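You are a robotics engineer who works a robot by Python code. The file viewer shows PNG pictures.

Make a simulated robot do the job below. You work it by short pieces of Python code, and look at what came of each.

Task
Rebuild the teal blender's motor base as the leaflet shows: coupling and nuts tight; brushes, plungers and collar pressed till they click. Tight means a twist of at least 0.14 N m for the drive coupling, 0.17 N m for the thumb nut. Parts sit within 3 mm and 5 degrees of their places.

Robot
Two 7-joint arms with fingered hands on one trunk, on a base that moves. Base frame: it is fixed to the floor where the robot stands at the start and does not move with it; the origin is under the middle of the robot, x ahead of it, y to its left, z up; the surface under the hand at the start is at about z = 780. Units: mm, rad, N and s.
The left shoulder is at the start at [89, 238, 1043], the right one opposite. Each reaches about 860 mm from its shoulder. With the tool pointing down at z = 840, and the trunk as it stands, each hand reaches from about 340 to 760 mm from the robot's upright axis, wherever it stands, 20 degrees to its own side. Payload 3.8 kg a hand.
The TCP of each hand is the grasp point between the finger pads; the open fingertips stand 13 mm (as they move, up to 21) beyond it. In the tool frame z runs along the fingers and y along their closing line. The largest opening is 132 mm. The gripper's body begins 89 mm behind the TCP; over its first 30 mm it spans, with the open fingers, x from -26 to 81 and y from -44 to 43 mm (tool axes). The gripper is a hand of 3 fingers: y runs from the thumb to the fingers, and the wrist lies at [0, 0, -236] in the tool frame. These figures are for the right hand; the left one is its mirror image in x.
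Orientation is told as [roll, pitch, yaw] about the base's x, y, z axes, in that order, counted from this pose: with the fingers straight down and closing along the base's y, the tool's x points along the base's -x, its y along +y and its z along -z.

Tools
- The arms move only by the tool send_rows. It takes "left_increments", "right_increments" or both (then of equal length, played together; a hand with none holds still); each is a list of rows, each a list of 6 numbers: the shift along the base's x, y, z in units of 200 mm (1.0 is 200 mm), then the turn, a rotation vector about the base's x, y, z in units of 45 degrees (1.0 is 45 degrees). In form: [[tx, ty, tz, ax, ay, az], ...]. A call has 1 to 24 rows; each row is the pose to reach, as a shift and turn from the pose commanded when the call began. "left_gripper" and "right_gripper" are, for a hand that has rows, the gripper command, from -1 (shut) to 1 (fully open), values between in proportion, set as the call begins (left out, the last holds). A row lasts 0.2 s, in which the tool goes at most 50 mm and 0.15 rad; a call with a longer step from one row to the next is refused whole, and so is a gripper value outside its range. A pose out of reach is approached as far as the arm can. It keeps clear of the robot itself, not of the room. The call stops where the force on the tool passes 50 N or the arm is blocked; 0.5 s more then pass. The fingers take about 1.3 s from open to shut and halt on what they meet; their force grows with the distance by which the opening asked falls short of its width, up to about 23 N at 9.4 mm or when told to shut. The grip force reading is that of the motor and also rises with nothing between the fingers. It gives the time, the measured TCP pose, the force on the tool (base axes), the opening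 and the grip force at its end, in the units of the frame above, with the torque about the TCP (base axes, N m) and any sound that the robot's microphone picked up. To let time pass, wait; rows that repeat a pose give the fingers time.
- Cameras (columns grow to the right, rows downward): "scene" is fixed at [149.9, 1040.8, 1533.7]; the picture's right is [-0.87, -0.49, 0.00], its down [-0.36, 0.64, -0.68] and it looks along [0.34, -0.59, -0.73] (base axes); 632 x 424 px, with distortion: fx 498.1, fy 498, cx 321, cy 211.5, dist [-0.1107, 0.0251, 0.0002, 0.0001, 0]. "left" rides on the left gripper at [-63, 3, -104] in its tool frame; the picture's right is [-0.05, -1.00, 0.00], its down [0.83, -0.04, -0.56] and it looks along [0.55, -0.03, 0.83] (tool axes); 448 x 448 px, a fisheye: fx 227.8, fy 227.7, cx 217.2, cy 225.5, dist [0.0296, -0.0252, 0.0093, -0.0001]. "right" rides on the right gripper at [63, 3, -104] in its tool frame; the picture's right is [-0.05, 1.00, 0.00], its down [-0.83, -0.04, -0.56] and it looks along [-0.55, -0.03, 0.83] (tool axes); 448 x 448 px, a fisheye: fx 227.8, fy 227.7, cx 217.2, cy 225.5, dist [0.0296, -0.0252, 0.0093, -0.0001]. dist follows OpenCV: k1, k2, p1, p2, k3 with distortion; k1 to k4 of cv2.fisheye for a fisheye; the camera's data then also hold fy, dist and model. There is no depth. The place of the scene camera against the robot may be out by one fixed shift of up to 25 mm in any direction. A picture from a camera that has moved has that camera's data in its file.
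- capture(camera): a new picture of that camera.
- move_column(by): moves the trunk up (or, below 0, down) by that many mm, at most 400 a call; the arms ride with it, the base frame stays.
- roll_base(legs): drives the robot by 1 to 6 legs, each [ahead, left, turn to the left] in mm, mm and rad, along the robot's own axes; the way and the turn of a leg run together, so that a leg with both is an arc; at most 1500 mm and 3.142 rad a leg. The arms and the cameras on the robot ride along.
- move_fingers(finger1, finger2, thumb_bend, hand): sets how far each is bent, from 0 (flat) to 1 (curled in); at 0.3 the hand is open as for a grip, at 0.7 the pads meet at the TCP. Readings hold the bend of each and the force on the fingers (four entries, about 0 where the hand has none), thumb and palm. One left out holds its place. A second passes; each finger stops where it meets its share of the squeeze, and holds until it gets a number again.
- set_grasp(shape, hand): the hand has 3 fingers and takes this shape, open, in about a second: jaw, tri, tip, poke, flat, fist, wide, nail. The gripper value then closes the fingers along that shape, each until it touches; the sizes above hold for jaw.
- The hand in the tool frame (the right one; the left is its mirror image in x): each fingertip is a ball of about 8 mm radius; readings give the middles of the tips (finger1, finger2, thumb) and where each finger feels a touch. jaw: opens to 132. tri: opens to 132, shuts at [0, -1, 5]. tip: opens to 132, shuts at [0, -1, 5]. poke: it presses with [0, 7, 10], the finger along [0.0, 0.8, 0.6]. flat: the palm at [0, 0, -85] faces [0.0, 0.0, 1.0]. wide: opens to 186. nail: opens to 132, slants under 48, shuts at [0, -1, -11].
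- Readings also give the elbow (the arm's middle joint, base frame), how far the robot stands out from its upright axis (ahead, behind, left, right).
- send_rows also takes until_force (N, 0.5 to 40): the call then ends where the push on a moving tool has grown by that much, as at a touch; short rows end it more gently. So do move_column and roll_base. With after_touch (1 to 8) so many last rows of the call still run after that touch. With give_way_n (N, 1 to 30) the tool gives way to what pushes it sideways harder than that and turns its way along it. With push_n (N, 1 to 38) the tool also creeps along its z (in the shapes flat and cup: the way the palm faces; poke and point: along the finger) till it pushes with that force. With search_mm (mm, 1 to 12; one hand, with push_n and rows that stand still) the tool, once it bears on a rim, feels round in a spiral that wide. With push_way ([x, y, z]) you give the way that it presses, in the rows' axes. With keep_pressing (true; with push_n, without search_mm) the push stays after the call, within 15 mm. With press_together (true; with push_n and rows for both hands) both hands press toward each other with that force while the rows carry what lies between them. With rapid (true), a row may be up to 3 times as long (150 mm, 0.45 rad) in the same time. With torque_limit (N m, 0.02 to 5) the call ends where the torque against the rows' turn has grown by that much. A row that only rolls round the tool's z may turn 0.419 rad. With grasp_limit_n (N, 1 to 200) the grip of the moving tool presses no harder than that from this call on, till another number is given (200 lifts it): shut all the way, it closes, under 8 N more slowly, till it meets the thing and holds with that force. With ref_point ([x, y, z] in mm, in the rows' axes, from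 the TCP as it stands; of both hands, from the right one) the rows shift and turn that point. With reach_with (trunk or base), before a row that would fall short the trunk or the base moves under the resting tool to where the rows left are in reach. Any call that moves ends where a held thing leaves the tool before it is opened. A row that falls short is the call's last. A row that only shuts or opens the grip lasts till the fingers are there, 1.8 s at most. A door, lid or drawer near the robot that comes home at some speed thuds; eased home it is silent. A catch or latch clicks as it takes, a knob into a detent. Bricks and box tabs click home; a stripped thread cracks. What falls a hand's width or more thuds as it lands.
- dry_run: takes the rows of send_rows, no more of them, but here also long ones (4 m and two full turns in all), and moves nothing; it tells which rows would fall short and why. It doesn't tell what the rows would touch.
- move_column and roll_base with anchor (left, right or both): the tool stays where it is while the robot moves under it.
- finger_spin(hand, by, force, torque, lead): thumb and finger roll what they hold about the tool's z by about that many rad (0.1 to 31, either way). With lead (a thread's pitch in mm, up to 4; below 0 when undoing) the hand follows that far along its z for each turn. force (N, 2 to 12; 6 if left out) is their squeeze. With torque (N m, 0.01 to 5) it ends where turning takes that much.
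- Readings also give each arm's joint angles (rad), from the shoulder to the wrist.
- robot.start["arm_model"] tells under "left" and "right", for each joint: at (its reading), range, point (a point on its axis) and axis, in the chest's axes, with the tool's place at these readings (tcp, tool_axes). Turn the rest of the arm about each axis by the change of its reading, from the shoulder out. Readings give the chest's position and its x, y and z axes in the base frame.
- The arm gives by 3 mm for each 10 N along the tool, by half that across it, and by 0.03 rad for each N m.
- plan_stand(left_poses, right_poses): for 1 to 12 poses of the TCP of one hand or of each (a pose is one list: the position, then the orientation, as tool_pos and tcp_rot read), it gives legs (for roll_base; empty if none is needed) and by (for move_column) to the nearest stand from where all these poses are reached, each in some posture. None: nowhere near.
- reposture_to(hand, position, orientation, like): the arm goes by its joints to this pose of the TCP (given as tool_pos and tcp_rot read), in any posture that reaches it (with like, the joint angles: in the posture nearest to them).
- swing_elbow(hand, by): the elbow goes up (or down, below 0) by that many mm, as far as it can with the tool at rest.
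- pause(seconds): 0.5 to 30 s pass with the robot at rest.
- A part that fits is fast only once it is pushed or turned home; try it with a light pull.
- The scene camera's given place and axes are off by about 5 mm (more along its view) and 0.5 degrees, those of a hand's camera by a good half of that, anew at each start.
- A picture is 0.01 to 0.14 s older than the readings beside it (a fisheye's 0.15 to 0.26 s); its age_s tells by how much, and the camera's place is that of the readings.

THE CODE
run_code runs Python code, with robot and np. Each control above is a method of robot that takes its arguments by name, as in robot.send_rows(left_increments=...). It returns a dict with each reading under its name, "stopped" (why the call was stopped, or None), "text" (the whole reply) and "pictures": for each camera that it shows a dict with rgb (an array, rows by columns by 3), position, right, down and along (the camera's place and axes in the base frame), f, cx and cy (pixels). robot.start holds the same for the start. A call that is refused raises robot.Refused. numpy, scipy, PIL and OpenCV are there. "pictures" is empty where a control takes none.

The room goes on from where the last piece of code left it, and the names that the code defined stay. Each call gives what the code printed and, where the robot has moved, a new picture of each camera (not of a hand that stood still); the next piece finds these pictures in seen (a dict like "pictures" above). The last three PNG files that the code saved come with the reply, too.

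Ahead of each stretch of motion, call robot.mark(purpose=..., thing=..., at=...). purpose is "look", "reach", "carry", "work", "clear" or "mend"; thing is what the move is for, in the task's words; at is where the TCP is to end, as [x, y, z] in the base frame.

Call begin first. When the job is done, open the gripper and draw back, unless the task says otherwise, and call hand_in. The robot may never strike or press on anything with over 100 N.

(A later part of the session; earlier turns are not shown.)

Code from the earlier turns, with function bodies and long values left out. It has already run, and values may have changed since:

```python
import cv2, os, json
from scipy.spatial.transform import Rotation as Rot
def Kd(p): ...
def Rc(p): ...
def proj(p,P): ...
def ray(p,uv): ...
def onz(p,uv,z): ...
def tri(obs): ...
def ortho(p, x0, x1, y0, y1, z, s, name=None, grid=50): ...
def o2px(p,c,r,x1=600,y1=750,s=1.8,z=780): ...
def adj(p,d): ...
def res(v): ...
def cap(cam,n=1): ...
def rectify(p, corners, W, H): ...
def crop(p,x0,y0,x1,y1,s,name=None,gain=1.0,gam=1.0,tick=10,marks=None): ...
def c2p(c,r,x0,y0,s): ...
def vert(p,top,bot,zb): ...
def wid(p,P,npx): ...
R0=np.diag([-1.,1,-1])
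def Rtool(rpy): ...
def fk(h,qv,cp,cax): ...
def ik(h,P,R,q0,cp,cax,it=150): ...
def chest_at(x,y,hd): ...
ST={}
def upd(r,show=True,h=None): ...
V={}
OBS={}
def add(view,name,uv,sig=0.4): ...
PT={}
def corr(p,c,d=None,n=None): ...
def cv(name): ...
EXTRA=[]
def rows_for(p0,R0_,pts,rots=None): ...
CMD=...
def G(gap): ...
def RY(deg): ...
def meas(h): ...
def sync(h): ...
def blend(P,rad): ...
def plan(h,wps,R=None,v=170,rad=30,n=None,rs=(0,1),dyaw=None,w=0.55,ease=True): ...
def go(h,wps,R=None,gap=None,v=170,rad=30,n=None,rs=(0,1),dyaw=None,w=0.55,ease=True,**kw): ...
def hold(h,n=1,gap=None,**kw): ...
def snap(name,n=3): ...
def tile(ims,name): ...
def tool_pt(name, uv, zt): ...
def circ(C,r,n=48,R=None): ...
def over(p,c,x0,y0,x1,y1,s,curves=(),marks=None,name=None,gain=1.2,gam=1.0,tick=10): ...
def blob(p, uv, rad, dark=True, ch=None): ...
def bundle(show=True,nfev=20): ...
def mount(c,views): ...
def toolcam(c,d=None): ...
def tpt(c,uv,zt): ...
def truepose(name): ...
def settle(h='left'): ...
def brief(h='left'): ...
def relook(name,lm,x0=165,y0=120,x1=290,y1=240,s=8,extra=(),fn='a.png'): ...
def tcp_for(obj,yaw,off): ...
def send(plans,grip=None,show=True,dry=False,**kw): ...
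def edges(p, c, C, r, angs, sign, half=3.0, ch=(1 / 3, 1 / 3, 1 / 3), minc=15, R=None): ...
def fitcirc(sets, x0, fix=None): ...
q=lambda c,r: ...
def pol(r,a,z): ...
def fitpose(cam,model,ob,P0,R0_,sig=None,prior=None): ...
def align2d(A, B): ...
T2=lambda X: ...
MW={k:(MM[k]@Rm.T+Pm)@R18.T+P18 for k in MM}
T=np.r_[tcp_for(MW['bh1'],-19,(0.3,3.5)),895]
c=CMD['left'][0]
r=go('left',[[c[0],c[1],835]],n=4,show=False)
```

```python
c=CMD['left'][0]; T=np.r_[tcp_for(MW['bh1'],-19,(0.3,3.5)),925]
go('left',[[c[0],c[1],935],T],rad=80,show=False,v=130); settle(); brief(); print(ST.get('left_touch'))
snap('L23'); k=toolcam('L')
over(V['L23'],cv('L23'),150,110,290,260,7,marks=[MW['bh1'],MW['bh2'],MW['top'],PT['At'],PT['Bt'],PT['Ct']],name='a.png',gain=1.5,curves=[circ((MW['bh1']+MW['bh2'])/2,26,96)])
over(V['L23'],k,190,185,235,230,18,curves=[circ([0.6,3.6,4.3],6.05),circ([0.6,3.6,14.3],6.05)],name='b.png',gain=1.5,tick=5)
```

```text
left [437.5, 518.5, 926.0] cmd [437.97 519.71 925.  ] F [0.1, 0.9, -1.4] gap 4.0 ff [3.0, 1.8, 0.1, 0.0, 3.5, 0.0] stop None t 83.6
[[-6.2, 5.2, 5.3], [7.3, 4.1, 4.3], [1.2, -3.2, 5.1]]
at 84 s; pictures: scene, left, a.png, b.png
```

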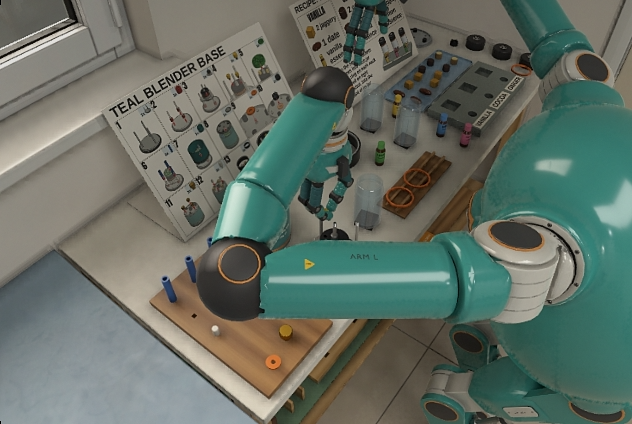

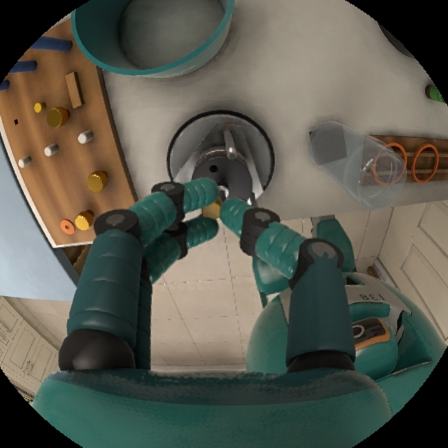

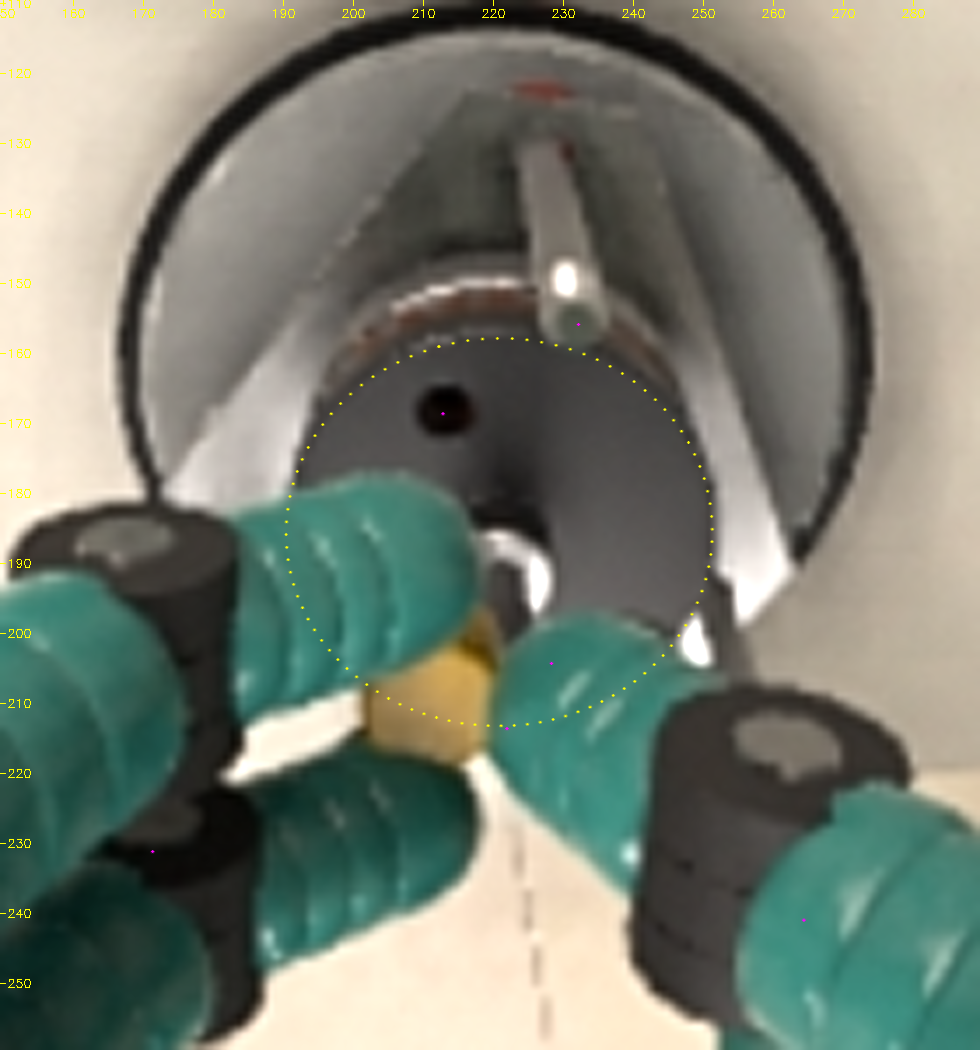

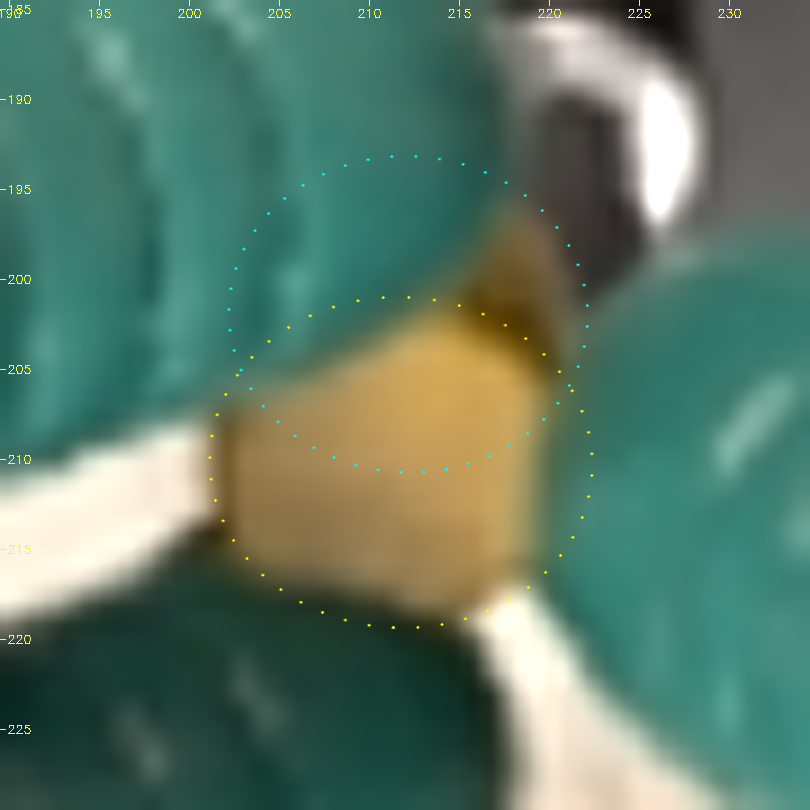

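```python
u,d=blob(V['L23'],(213.2,168.1),6.5); h=tpt('L',u,925.6-855.4)[0]; print(u,d,h)
dd=np.array([h[0]-0.9,h[1]-0.25-3.9,0]); xy=(CMD['left'][0]+RY(-19)@dd)[:2]; print(dd)
r=go('left',[[*xy,905],[*xy,886]],v=70,rad=10,show=False); settle(); brief()
snap('L24'); over(V['L24'],cv('L24'),150,130,290,280,7,marks=[MW['bh1'],MW['bh2'],MW['top'],PT['At'],PT['Bt'],PT['Ct']],name='a.png',gain=1.5,curves=[circ((MW['bh1']+MW['bh2'])/2,26,96)])
```

```text
[213.34 168.29] 7.7904483160925615 [-1.22  4.03 70.2 ]
[-2.12 -0.12  0.  ]
  left [441.3, 517.5, 886.6] cmd [439.94 518.9  886.  ] F [0.4, 0.3, -0.7] gap 4.0 ff [3.0, 1.9, 0.0, 0.0, 3.4, 0.1] stop None t 85.3
at 85 s; pictures: scene, left, a.png
```

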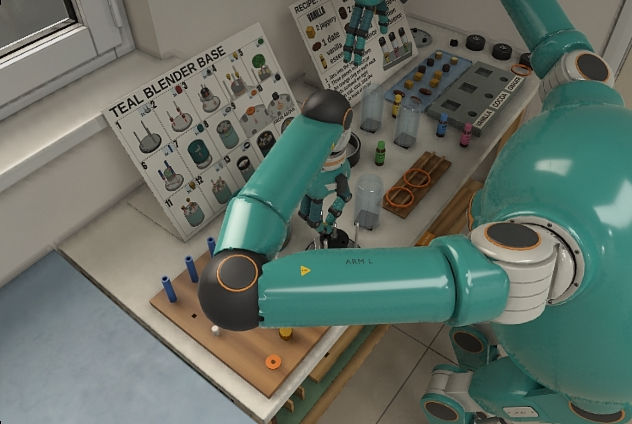

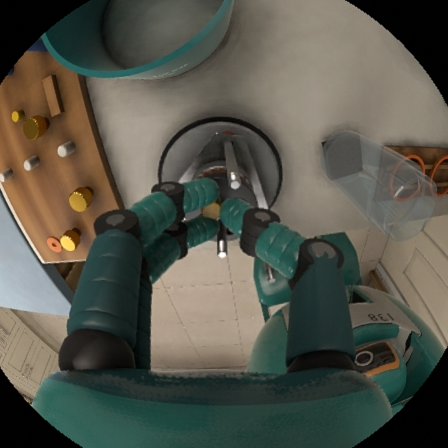

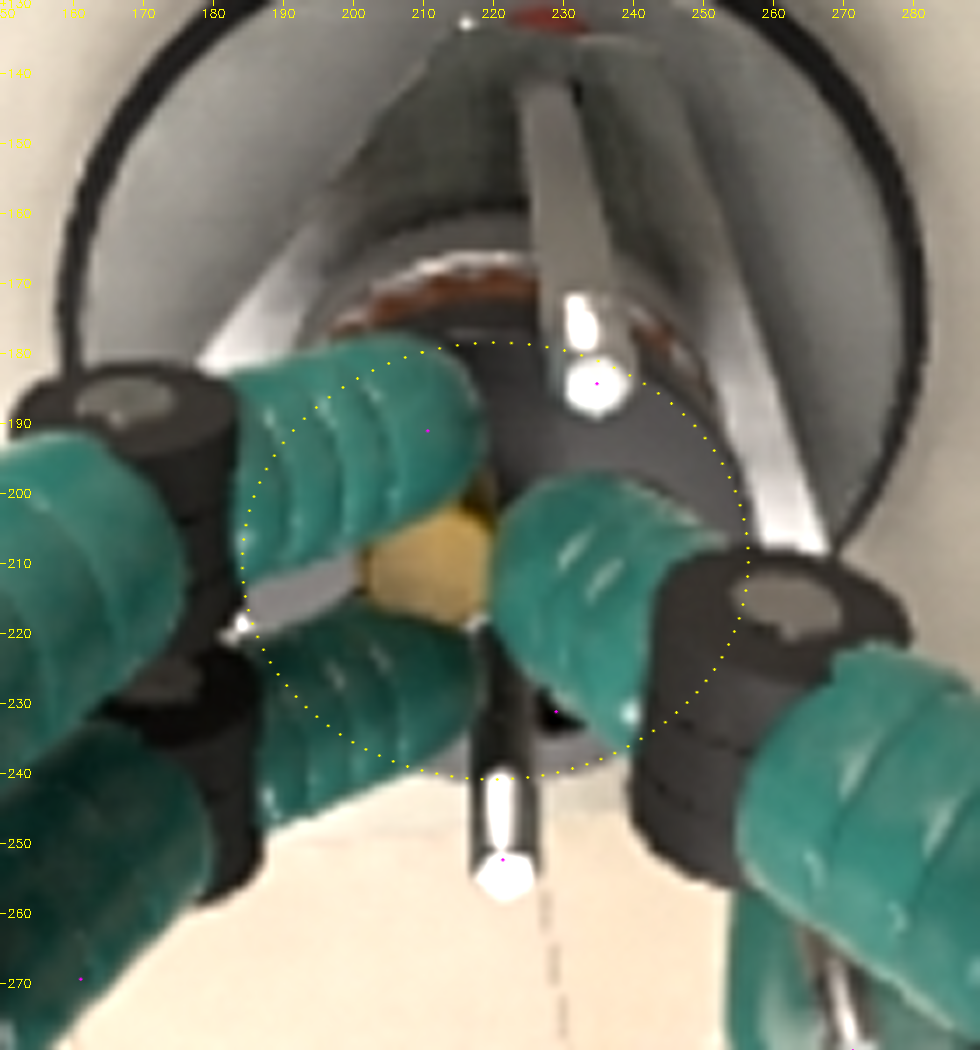

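```python
P,R=truepose('L24'); h=(MW['bh1']-P)@R; print(P,h,'rodA',(PT['At']-P)@R,tpt('L',(234.7,184.6),((PT['At']-P)@R)[2]))
dd=np.array([h[0]-0.9,h[1]-3.9,0]); xy=(CMD['left'][0]+RY(-19)@dd)[:2]; print(dd)
robot.mark(purpose='carry',thing='brush',at=[*xy,869])
r=go('left',[[*xy,883],[*xy,868]],n=8,ease=False,rad=1,until_force=2,show=False); brief(); print(r.get('left_touch')); print({k:v for k,v in r.items() if 'sound' in k or 'hear' in k})
snap('L25',2); crop(V['L25'],180,170,250,240,10,'a.png',gain=1.5)
```

```text
[439.06 517.79 888.08] [ 1.85  5.04 32.58] rodA [-22.08  -6.62  -9.21] [[-21.94  -6.6   -9.21]]
[0.95 1.14 0.  ]
  left [439.6, 518.6, 875.7] cmd [439.41 520.29 875.7 ] F [-0.3, 0.0, 1.4] gap 3.9 ff [3.5, 2.6, 0.1, 0.0, 4.0, 0.0] stop stopped in row 7 (left hand): the force on the tool changed by as much as was asked; the commanded pose now lies on the row's line, as far along as the tool got t 87.3
[[-5.1, 5.6, 6.4], [6.1, 4.2, 4.2], [1.1, -3.1, 5.4]]
{}
at 87 s; pictures: scene, left, a.png
```

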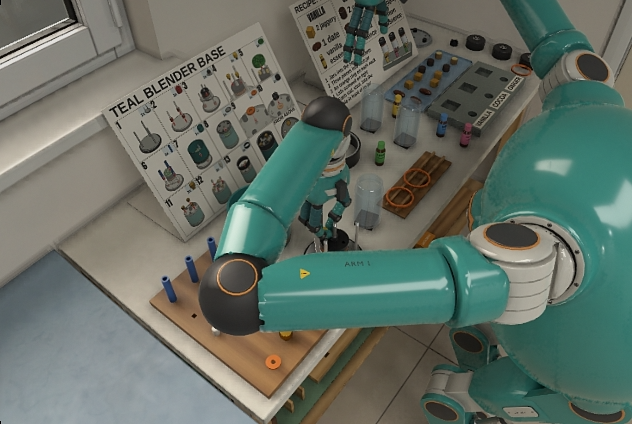

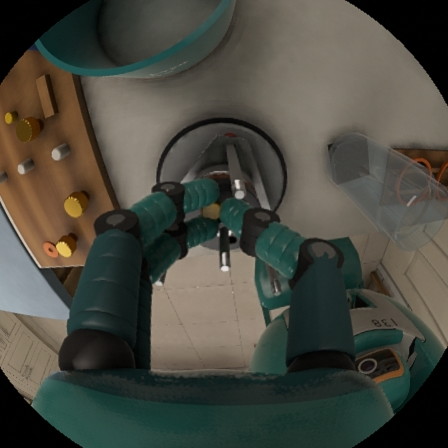

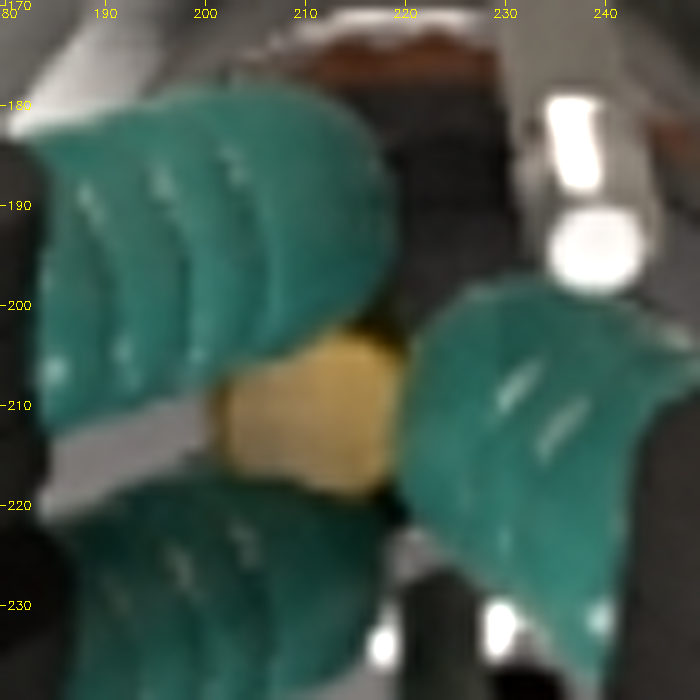

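```python
for z in(-14,-16,-18,-20): print(z,tpt('L',(213.8,235.2),z))
print('motor top in tool (L15)',28.68-36)
settle(); brief(); print(ST['left_mean force'],ST.get('left_touch'),ST['left_fingertips'])
snap('L25',3)
add('L25','At',blob(V['L25'],(239,194.3),7,dark=False)[0],0.4)
P,R=truepose('L25'); print(P,'hole',(MW['bh1']-P)@R,'shaft',(MW['top']-P)@R,'rodA',(PT['At']-P)@R,tpt('L',OBS['At']['L25'][0],((PT['At']-P)@R)[2]))
over(V['L25'],cv('L25'),170,160,270,280,8,marks=[MW['bh1'],MW['bh2'],MW['top'],PT['At']],name='a.png',gain=1.6,gam=0.8,curves=[circ((MW['bh1']+MW['bh2'])/2,26,96),circ((MW['bh1']+MW['bh2'])/2+[0,0,11],6,32)])
snap('S3',4); crop(V['S3'],305,200,365,260,14,'b.png',gain=1.6,gam=0.8,marks=proj(cv('S3'),[MW['bh1'],MW['top']]))
```

```text
-14 [[  4.54   1.97 -14.  ]]
-16 [[  3.07   2.   -16.  ]]
-18 [[  1.6    2.04 -18.  ]]
-20 [[  0.12   2.07 -20.  ]]
motor top in tool (L15) -7.32
  left [439.6, 518.6, 875.8] cmd [439.41 520.29 875.7 ] F [-0.1, 0.2, 1.4] gap 2.9 ff [3.5, 2.3, 0.1, 0.0, 4.0, 0.0] stop None t 87.8
[0.32, -0.24, 1.47] [[-5.6, 5.2, 5.6], [5.8, 3.4, 3.7], [0.8, -2.9, 5.1]] [[-11.9, 6.8, 4.7], [11.7, 6.6, 3.7], [0.1, -9.6, 3.1]]
[439.07 518.96 876.79] hole [ 1.55  3.92 21.29] shaft [ 18.06  -3.99 -22.31] rodA [-22.45  -7.77 -20.46] [[-22.51  -7.89 -20.46]]
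at 88 s; pictures: scene, a.png, b.png
```

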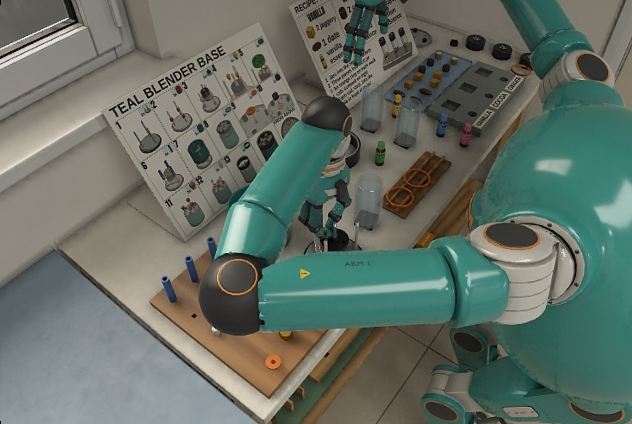

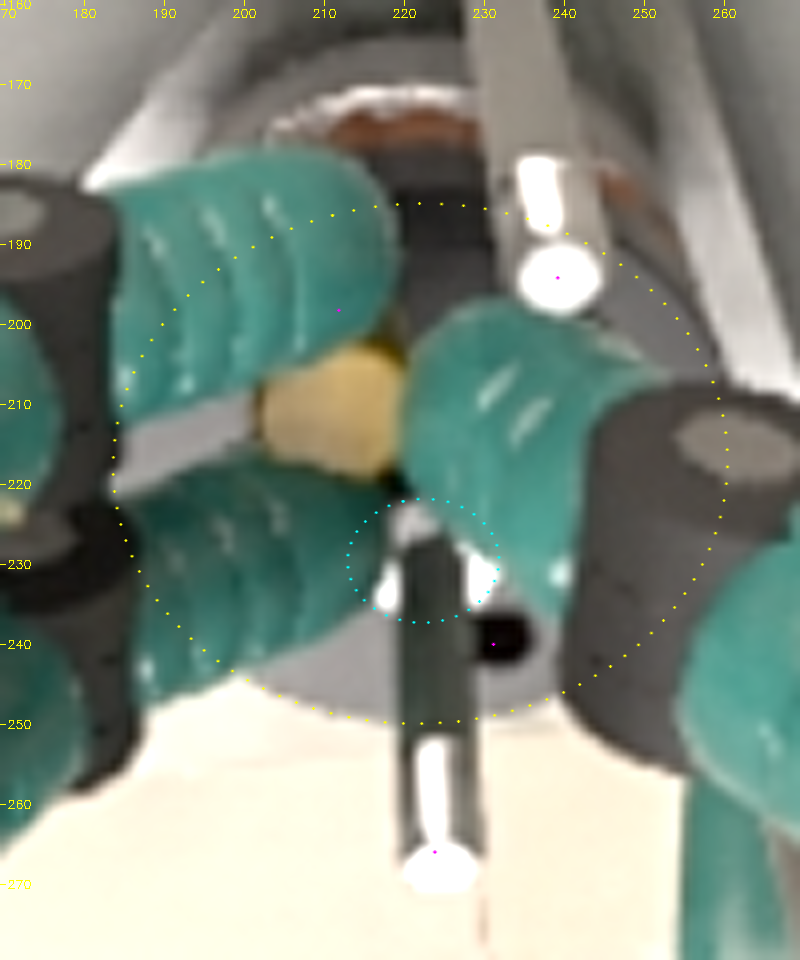

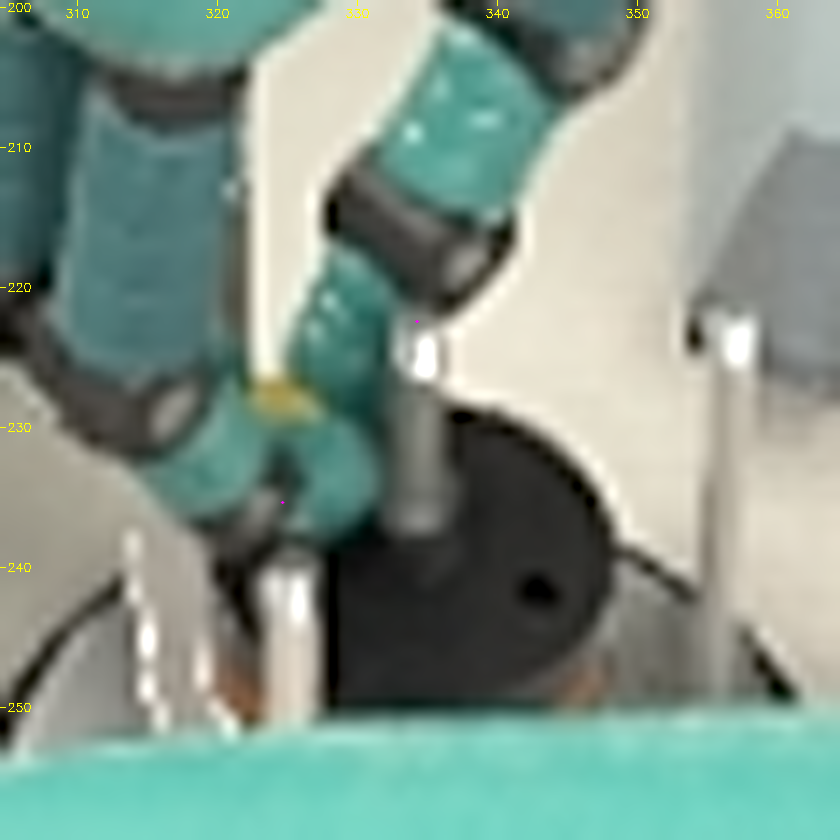

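```python
def twist_plan(h,off,dyaw,n,dz=0):
    p0,Ra=CMD[h]; ax=p0+Ra@np.array([off[0],off[1],0]); u=np.arange(1,n+1)/n
    P=np.array([ax+Rot.from_euler('z',dyaw*t,degrees=True).apply(p0-ax)+[0,0,dz*t] for t in u])
    return P,u[:,None]*np.array([0,0,np.radians(dyaw)])
robot.mark(purpose='work',thing='brush',at=[*CMD['left'][0][:2],869])
r=send({'left':twist_plan('left',(1.2,3.9),-12,6)},push_n=3.5,show=False); brief(); print(r['text'][:900])
snap('L26',2); crop(V['L26'],170,160,270,280,8,'a.png',gain=1.6,gam=0.8)
```

```text
left [439.8, 519.6, 874.8] cmd [438.57 520.4  874.8 ] F [0.1, 0.3, 2.4] gap 2.7 ff [4.4, 3.5, 0.1, 0.0, 6.4, 0.0] stop None t 89.4
time_s: 89.4
left_tool_pos: [439.8, 519.6, 874.8]
left_tcp_rot: [0.001, -0.001, -0.541]
left_wrist_force: [0.1, 0.3, 2.4]
left_moment: [-0.02, -0.02, 0.05]
left_finger_gap: 2.7
left_grip_force: 8.5
left_shape: tip
left_bend: [0.7, 0.71, 0.69]
left_finger forces: [4.4, 3.5, 0.1, 0.0, 6.4, 0.0]
left_fingertips: [[-11.9, 6.8, 4.7], [11.7, 6.6, 3.7], [-0.1, -8.2, 3.0]]
left_touch: [[-5.6, 5.9, 5.1], [6.2, 5.1, 3.8], [1.6, -2.8, 4.0]]
left_joint angles: [1.813, 1.159, -1.033, 2.231, -1.449, 1.681, -0.614]
left_elbow: [388.5, 811.3, 1075.0]
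right_tool_pos: [538.5, 165.3, 1049.4]
right_tcp_rot: [0.003, 0.0, -0.002]
right_wrist_force: [0.3, 0.0, 0.8]
right_moment: [0.02, 0.04, -0.01]
right_finger_gap: 132.0
right_grip_force: 0.1
right_shape: jaw
right_bend: [0.3, 0.3, 0.3]
right_finger forces: [0.1, 0.0, 0.1, 0.0, 0.1, 0.0]
right_fingertips: [[12.6, 73.8, 4.9], [-12.4, 74.1, 5.2], [0.0, -75.1, 3
at 89 s; pictures: scene, left, a.png
```

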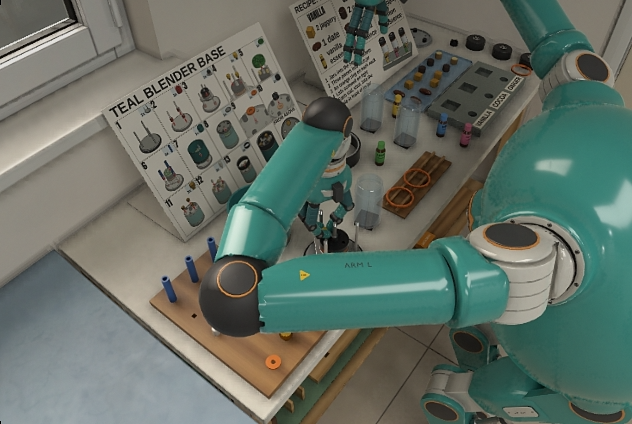

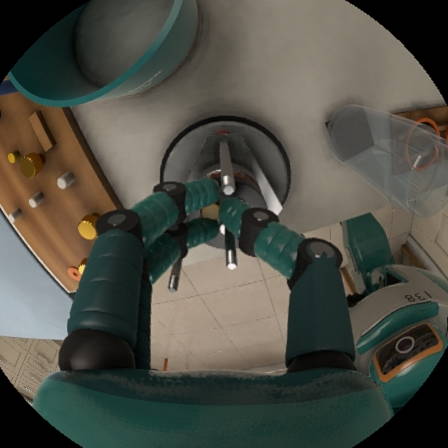

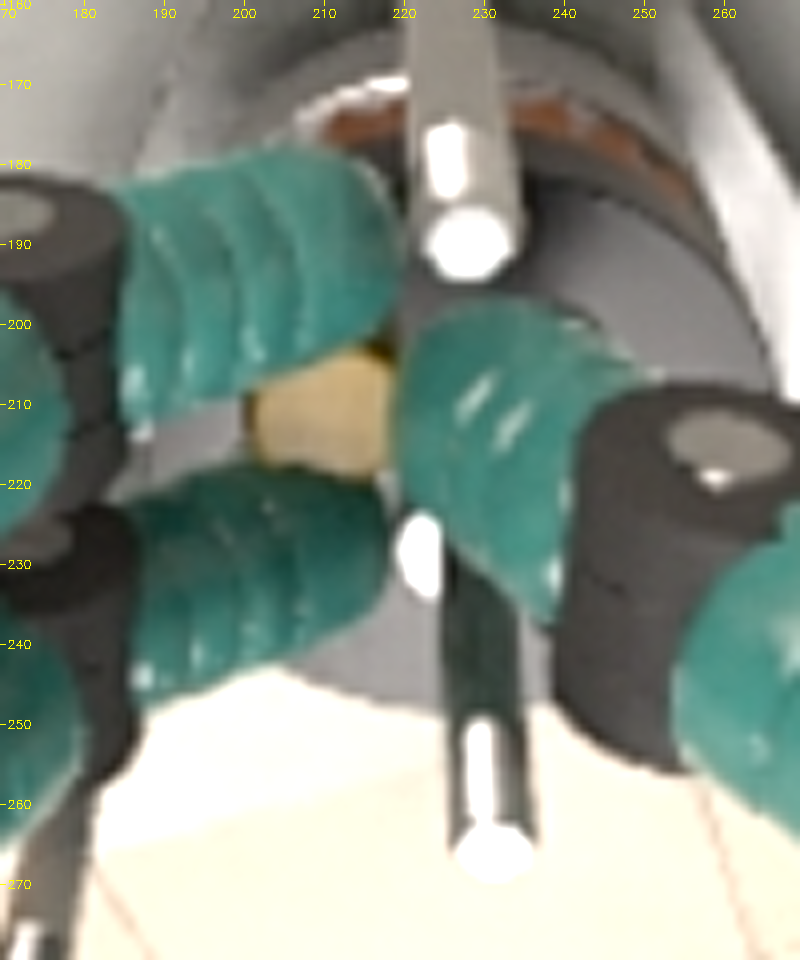

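```python
settle(); brief(); snap('L26',6)
def yel(p,x0=195,y0=190,x1=228,y1=224,s=11):
    im=p['flt'][y0:y1,x0:x1]; im=cv2.resize(im,None,fx=s,fy=s,interpolation=cv2.INTER_CUBIC)
    y=(im[...,0]-im[...,2])/(im.sum(2)+25); return cv2.applyColorMap(np.clip((y+0.05)*600,0,255).astype(np.uint8),cv2.COLORMAP_INFERNO)[...,::-1].copy()
top=[crop(V[v],195,190,228,224,11,gain=1.5,gam=0.65,tick=5) for v in('L22','L24','L25','L26')]
bot=[yel(V[v]) for v in('L22','L24','L25','L26')]
tile([np.vstack([a,b]) for a,b in zip(top,bot)],'a.png')
add('L26','At',blob(V['L26'],(228,190),7,dark=False)[0],0.4)
P,R=truepose('L26'); ra=(PT['At']-P)@R; print(P,'hole',(MW['bh1']-P)@R,'shaft',(MW['top']-P)@R,'rodA',ra,tpt('L',OBS['At']['L26'][0],ra[2]))
```

```text
left [439.7, 519.6, 874.8] cmd [438.57 520.4  874.8 ] F [-0.4, -0.7, 3.5] gap 2.7 ff [4.3, 3.6, 0.0, 0.0, 6.4, 0.1] stop None t 89.9
[438.07 518.51 875.04] hole [ 1.76  4.38 19.53] shaft [ 16.14  -6.71 -24.12] rodA [-24.28  -2.02 -22.14] [[-25.15  -2.42 -22.14]]
at 90 s; pictures: scene, a.png
```

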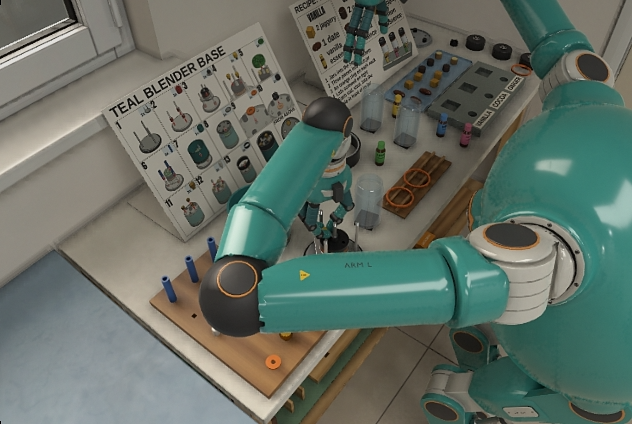

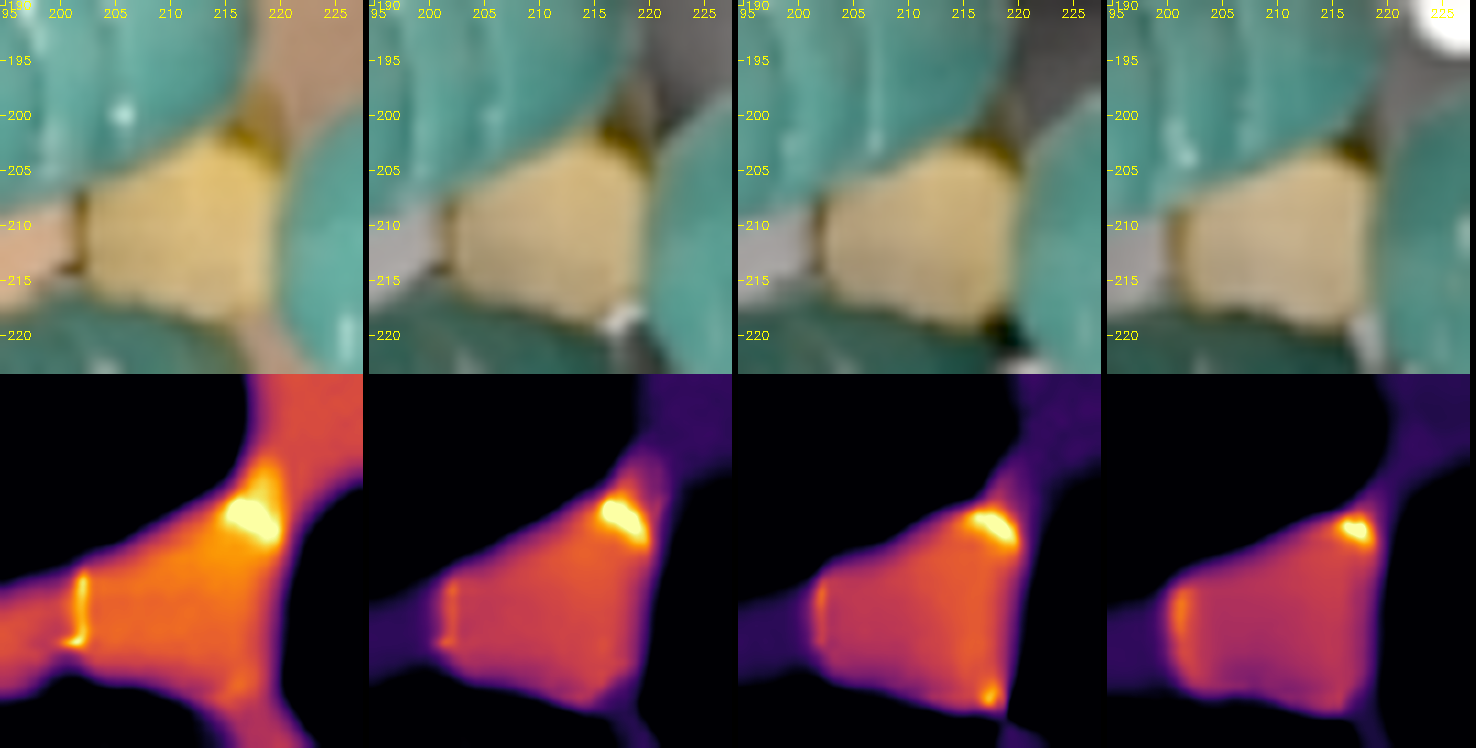

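```python
robot.mark(purpose='mend',thing='brush',at=[*CMD['left'][0][:2],884])
c=CMD['left'][0]
go('left',[[c[0],c[1],884]],n=3,show=False); settle(); brief(); print(ST.get('left_touch'),ST['left_fingertips'])
snap('L27',6)
vs=('L22','L24','L26','L27')
tile([np.vstack([crop(V[v],195,190,228,224,11,gain=1.5,gam=0.65,tick=5),yel(V[v])]) for v in vs],'a.png')
```

```text
left [438.1, 518.8, 883.4] cmd [438.57 520.4  884.  ] F [0.2, 0.7, 0.3] gap 0.3 ff [3.7, 3.3, 0.1, 0.0, 4.1, 0.1] stop None t 91.3
[[-5.5, 5.9, 5.7], [6.3, 3.7, 5.3], [0.3, -2.1, 5.9]] [[-11.9, 6.8, 4.7], [12.3, 5.5, 5.0], [0.0, -8.5, 3.4]]
at 91 s; pictures: scene, left, a.png
```

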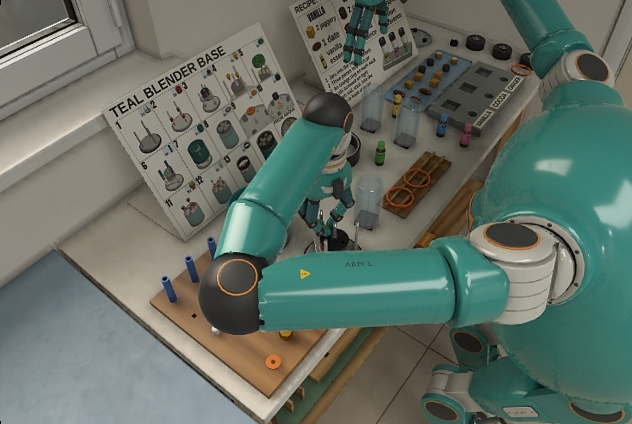

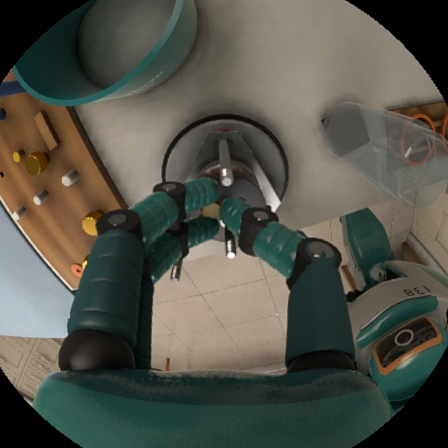

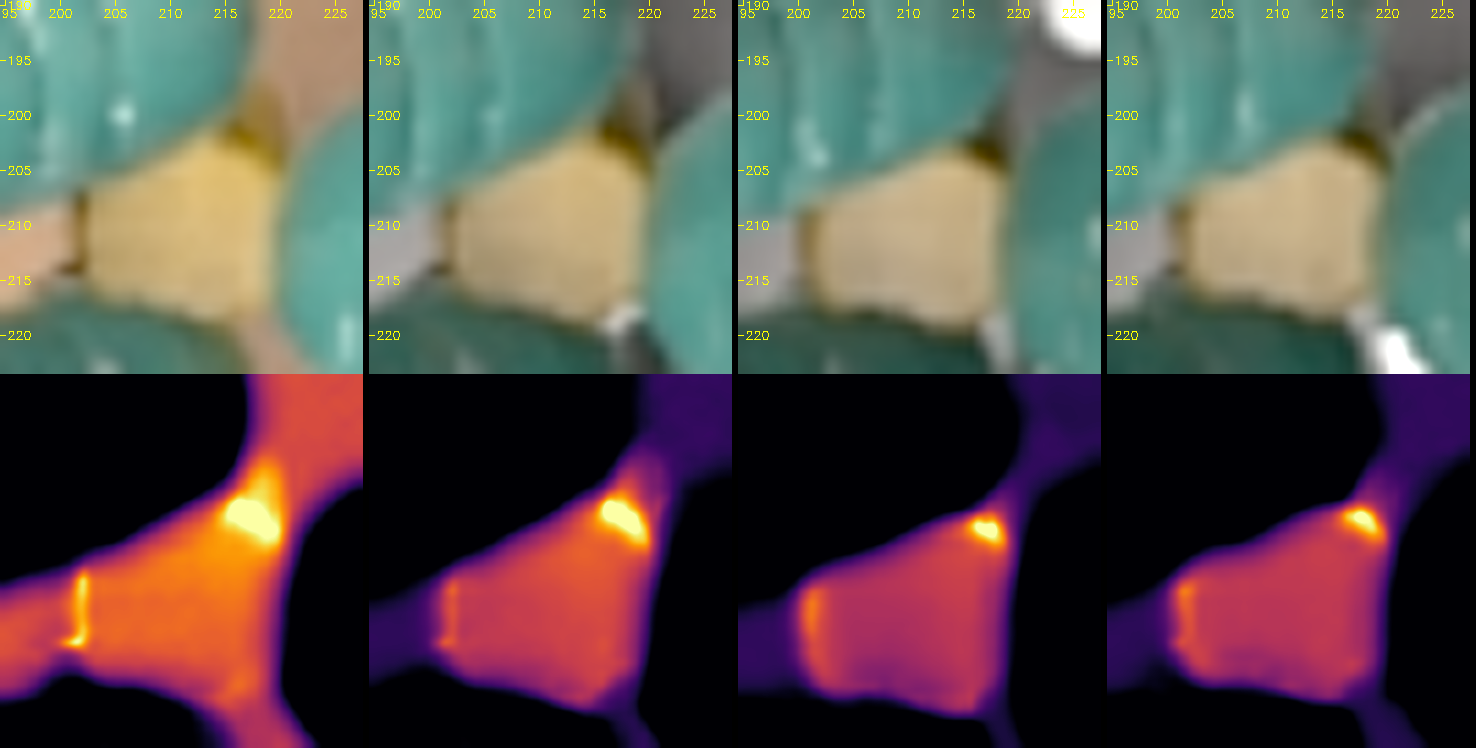

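```python
add('L18','nb1',(237.0,198.9),0.3); add('L18','nb2',(191.3,240.3),0.3); add('L18','ntop',(210.8,285.3),0.7)
add('L23','nb1',(213.34,168.29),0.25); add('L23','At',(231.4,155.6),0.4)
q=lambda c,r:c2p(c,r,150,130,7)
add('L24','At',blob(V['L24'],(234.7,184.6),7,dark=False)[0],0.3); add('L24','ntop',blob(V['L24'],(221.7,254.8),7,dark=False)[0],0.6)
add('L25','nb2',(231.7,239.3),0.5); add('L25','ntop',(224.5,267.9),0.4); add('L26','ntop',(231.2,266.3),0.4)
for v in('L23','L24','L25','L26','L27'):
    c=cv(v)
    for k in('wash',):
        u,d=blob(V[v],proj(c,PT[k])[0],5,ch=[1,0,0]); print(v,k,u-proj(c,PT[k])[0],d); 
        if np.linalg.norm(u-proj(c,PT[k])[0])<3: add(v,k,u,0.6)
add('L27','At',blob(V['L27'],(227,181),7,dark=False)[0],0.3); add('L27','ntop',blob(V['L27'],(231,255),7,dark=False)[0],0.6)
EXTRA.append(lambda P:np.r_[((P['nb1']+P['nb2'])/2-P['ntop'])[:2]/0.4,(P['nb1'][2]-P['nb2'][2])/0.2,(P['ntop'][2]-P['nb1'][2]-44)/0.8,(np.linalg.norm(P['nb1']-P['nb2'])-36.1)/0.2])
PT['nb1']=MW['bh1'].copy(); PT['nb2']=MW['bh2'].copy(); PT['ntop']=MW['top'].copy()
bundle(['At','nb1','nb2','ntop','wash'])
for v in('L23','L24','L25','L26','L27'):
    P,R=truepose(v); print(v,P,'hole',(PT['nb1']-P)@R,np.degrees(Rot.from_matrix(R@R0.T).as_euler('xyz')))
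over(V['L27'],cv('L27'),170,150,270,270,8,marks=[PT[k] for k in('nb1','nb2','ntop','At')],name='a.png',gain=1.6,gam=0.8,curves=[circ((PT['nb1']+PT['nb2'])/2,26,96)])
```

```text
L23 wash [-0.24 -0.65] 4.213622918110876
L24 wash [-0.9   0.15] 4.2094239903931845
L25 wash [-0.67 -0.26] 4.284375112343136
L26 wash [ 0.3 -0.8] 4.015930888346901
L27 wash [-1.09  0.69] 3.840359105584915
L [-0.45  0.19 -4.14] [-0.22 -0.06 -0.2 ]
R [ 0.85 -1.17 -4.52] [ 0.07  0.08 -0.03]
S [-0.29  1.57 19.21] [-0.27 -0.15  0.22]
rms 0.4360111418986269
At [457.91 504.37 897.48] {'L0': [0.0, 0.1], 'S0': [0.0, -0.8], 'L1': [-0.0, -0.2], 'R1': [0.4, 0.1], 'L6': [-0.3, -0.1], 'L13': [-0.1, 0.6], 'L12': [0.1, 0.1], 'L18': [0.2, -0.7], 'L25': [-0.1, -0.0], 'L26': [-0.0, 0.1], 'L23': [0.2, -0.1], 'L24': [0.0, 0.1], 'L27': [0.0, -0.0]}
wash [403.17 757.97 797.53] {'S0': [0.1, 0.2], 'L1': [-0.0, -0.1], 'L2': [0.1, 0.2], 'L3': [0.0, -0.1], 'L6': [-0.1, -0.1], 'L16': [0.1, -0.4], 'L23': [-0.0, 0.3], 'L24': [0.4, -0.0], 'L25': [0.2, 0.1], 'L26': [-0.3, 0.2], 'L27': [0.5, 0.1]}
nb1 [438.4  522.53 854.77] {'L18': [0.0, 0.0], 'L23': [-0.1, 0.0]}
nb2 [402.51 518.97 854.74] {'L18': [0.0, -0.1], 'L25': [0.1, 0.5]}
ntop [420.31 520.9  899.96] {'L18': [-0.6, 0.8], 'L24': [-0.2, -0.3], 'L25': [0.0, -0.2], 'L26': [0.0, -0.1], 'L27': [-0.1, -0.2]}
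L23 [436.34 519.15 925.53] hole [-1.01  4.04 70.75] [ -0.15   0.13 -18.96]
L24 [438.89 517.75 887.52] hole [ 1.92  4.44 32.74] [ -0.14   0.14 -18.88]
L25 [438.82 519.07 876.47] hole [ 1.48  3.21 21.7 ] [ -0.19   0.09 -18.9 ]
L26 [437.67 519.27 875.3 ] hole [ 1.09  3.2  20.52] [ -0.08  -0.13 -30.89]
L27 [437.4  519.41 883.74] hole [ 0.79  3.2  28.97] [ -0.02  -0.09 -30.97]
at 91 s; pictures: a.png
```

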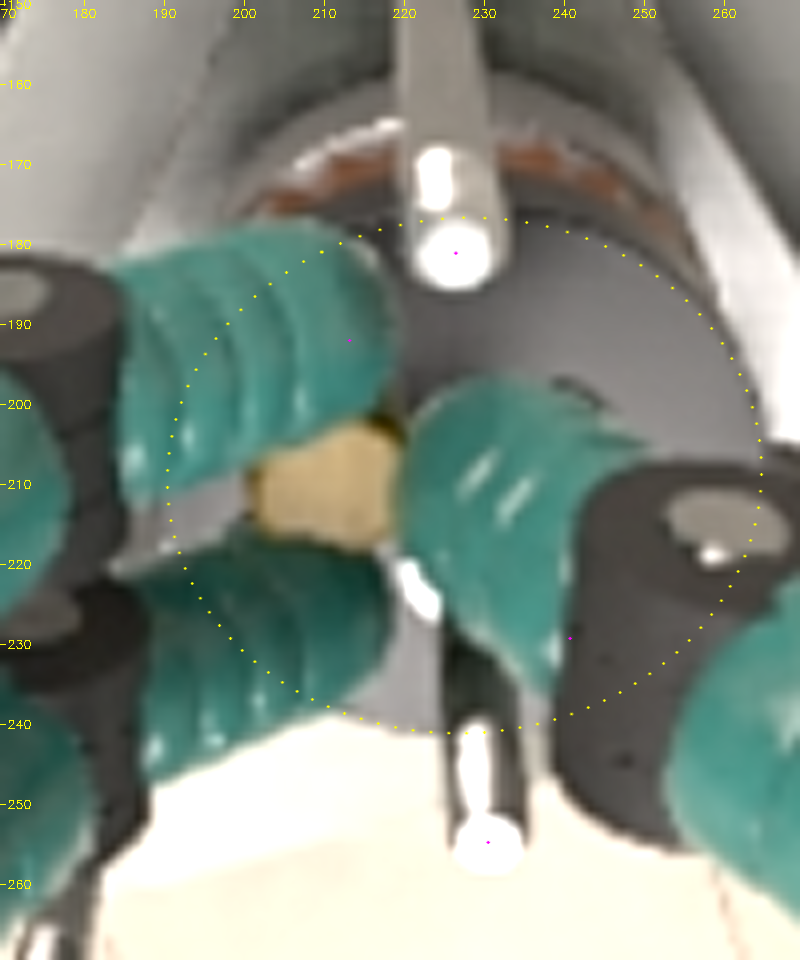

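```python
def holein(name,key,extra=()):
    # hole position in the tool frame, from rod A's tip seen in this view
    P,R=truepose(name); ra=(PT['At']-P)@R; u,d=blob(V[name],proj(cv(name),PT['At'])[0],7,dark=False)
    o=tpt('L',u,ra[2])[0]; return o+(PT[key]-PT['At'])@R
robot.mark(purpose='carry',thing='brush',at=[*CMD['left'][0][:2],869])
xy=(CMD['left'][0]+RY(-31)@np.array([-0.7,-1.5,0]))[:2]
r=go('left',[[*xy,881],[*xy,869]],n=8,ease=False,rad=1,until_force=2,show=False); brief(); print(r.get('left_touch'))
snap('L28',3); print(holein('L28','nb1'))
tile([np.vstack([crop(V[v],195,190,228,224,11,gain=1.5,gam=0.65,tick=5),yel(V[v])]) for v in('L25','L27','L28')],'a.png')
```

```text
left [439.4, 518.0, 876.4] cmd [438.39 518.76 876.4 ] F [-0.4, 0.0, 0.4] gap 1.4 ff [4.1, 3.8, 0.0, 0.0, 5.0, 0.0] stop stopped in row 6 (left hand): the force on the tool changed by as much as was asked; the commanded pose now lies on the row's line, as far along as the tool got t 93.0
[[-5.9, 5.5, 4.5], [6.4, 4.4, 4.5], [1.3, -2.9, 5.3]]
[ 1.51  4.3  21.89]
at 93 s; pictures: scene, left, a.png
```

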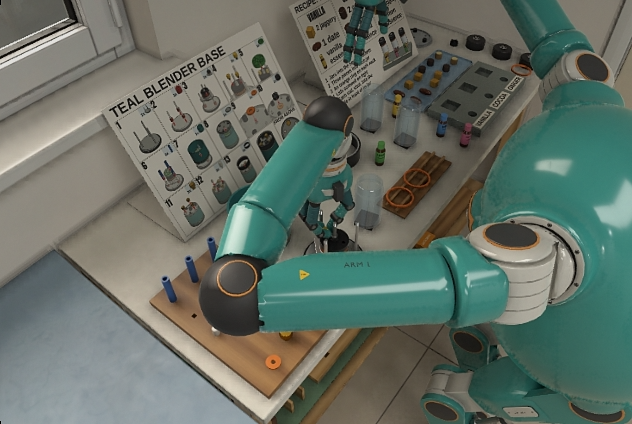

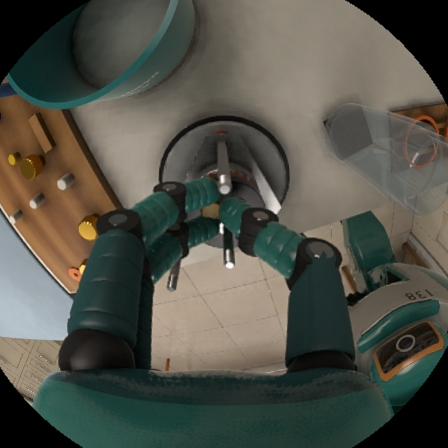

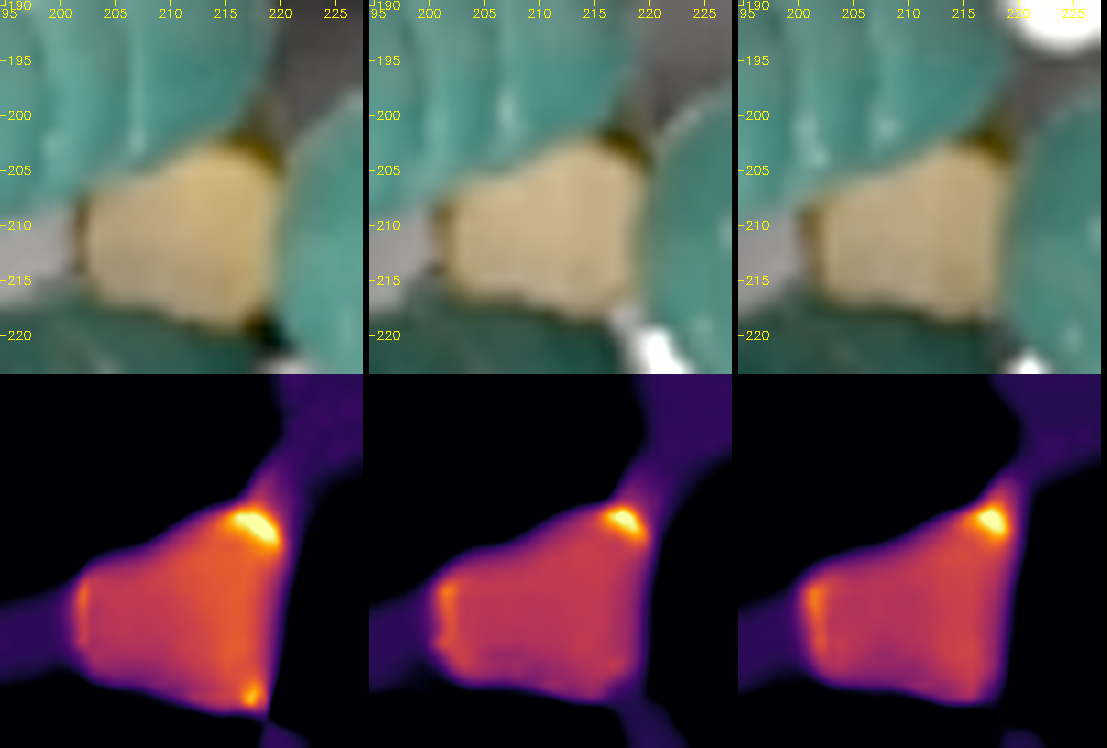

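```python
xy=(CMD['left'][0]+RY(-31)@np.array([1.7,0.3,0]))[:2]; c=CMD['left'][0]
r=send({'left':(np.array([[c[0],c[1],878.3],[*xy,878.3]]),np.zeros((2,3)))},show=False); settle(); brief(); print(ST.get('left_touch'))
snap('L29',3); print(holein('L29','nb1'))
r=go('left',[[*xy,869]],n=6,ease=False,until_force=2,show=False); brief(); print(r.get('left_touch'))
snap('L30',3); print(holein('L30','nb1'))
tile([np.vstack([crop(V[v],195,190,228,224,11,gain=1.5,gam=0.65,tick=5),yel(V[v])]) for v in('L27','L28','L29','L30')],'a.png')
```

```text
left [437.6, 518.7, 878.1] cmd [437.09 519.89 878.3 ] F [1.2, -0.7, -0.6] gap 0.8 ff [4.3, 4.0, 0.0, 0.0, 5.4, 0.0] stop None t 94.4
[[-6.7, 5.9, 5.3], [6.7, 4.6, 5.6], [1.0, -2.9, 5.5]]
[ 0.61  3.83 23.44]
  left [437.3, 517.9, 876.0] cmd [437.09 519.89 876.  ] F [0.2, 0.8, 0.9] gap 0.1 ff [4.8, 4.3, 0.0, 0.0, 6.6, 0.0] stop stopped in row 4 (left hand): the force on the tool changed by as much as was asked; the commanded pose now lies on the row's line, as far along as the tool got t 95.6
[[-6.6, 6.4, 3.7], [5.8, 4.7, 5.7], [0.7, -1.9, 6.5]]
[ 0.47  4.95 21.83]
at 96 s; pictures: scene, a.png
```

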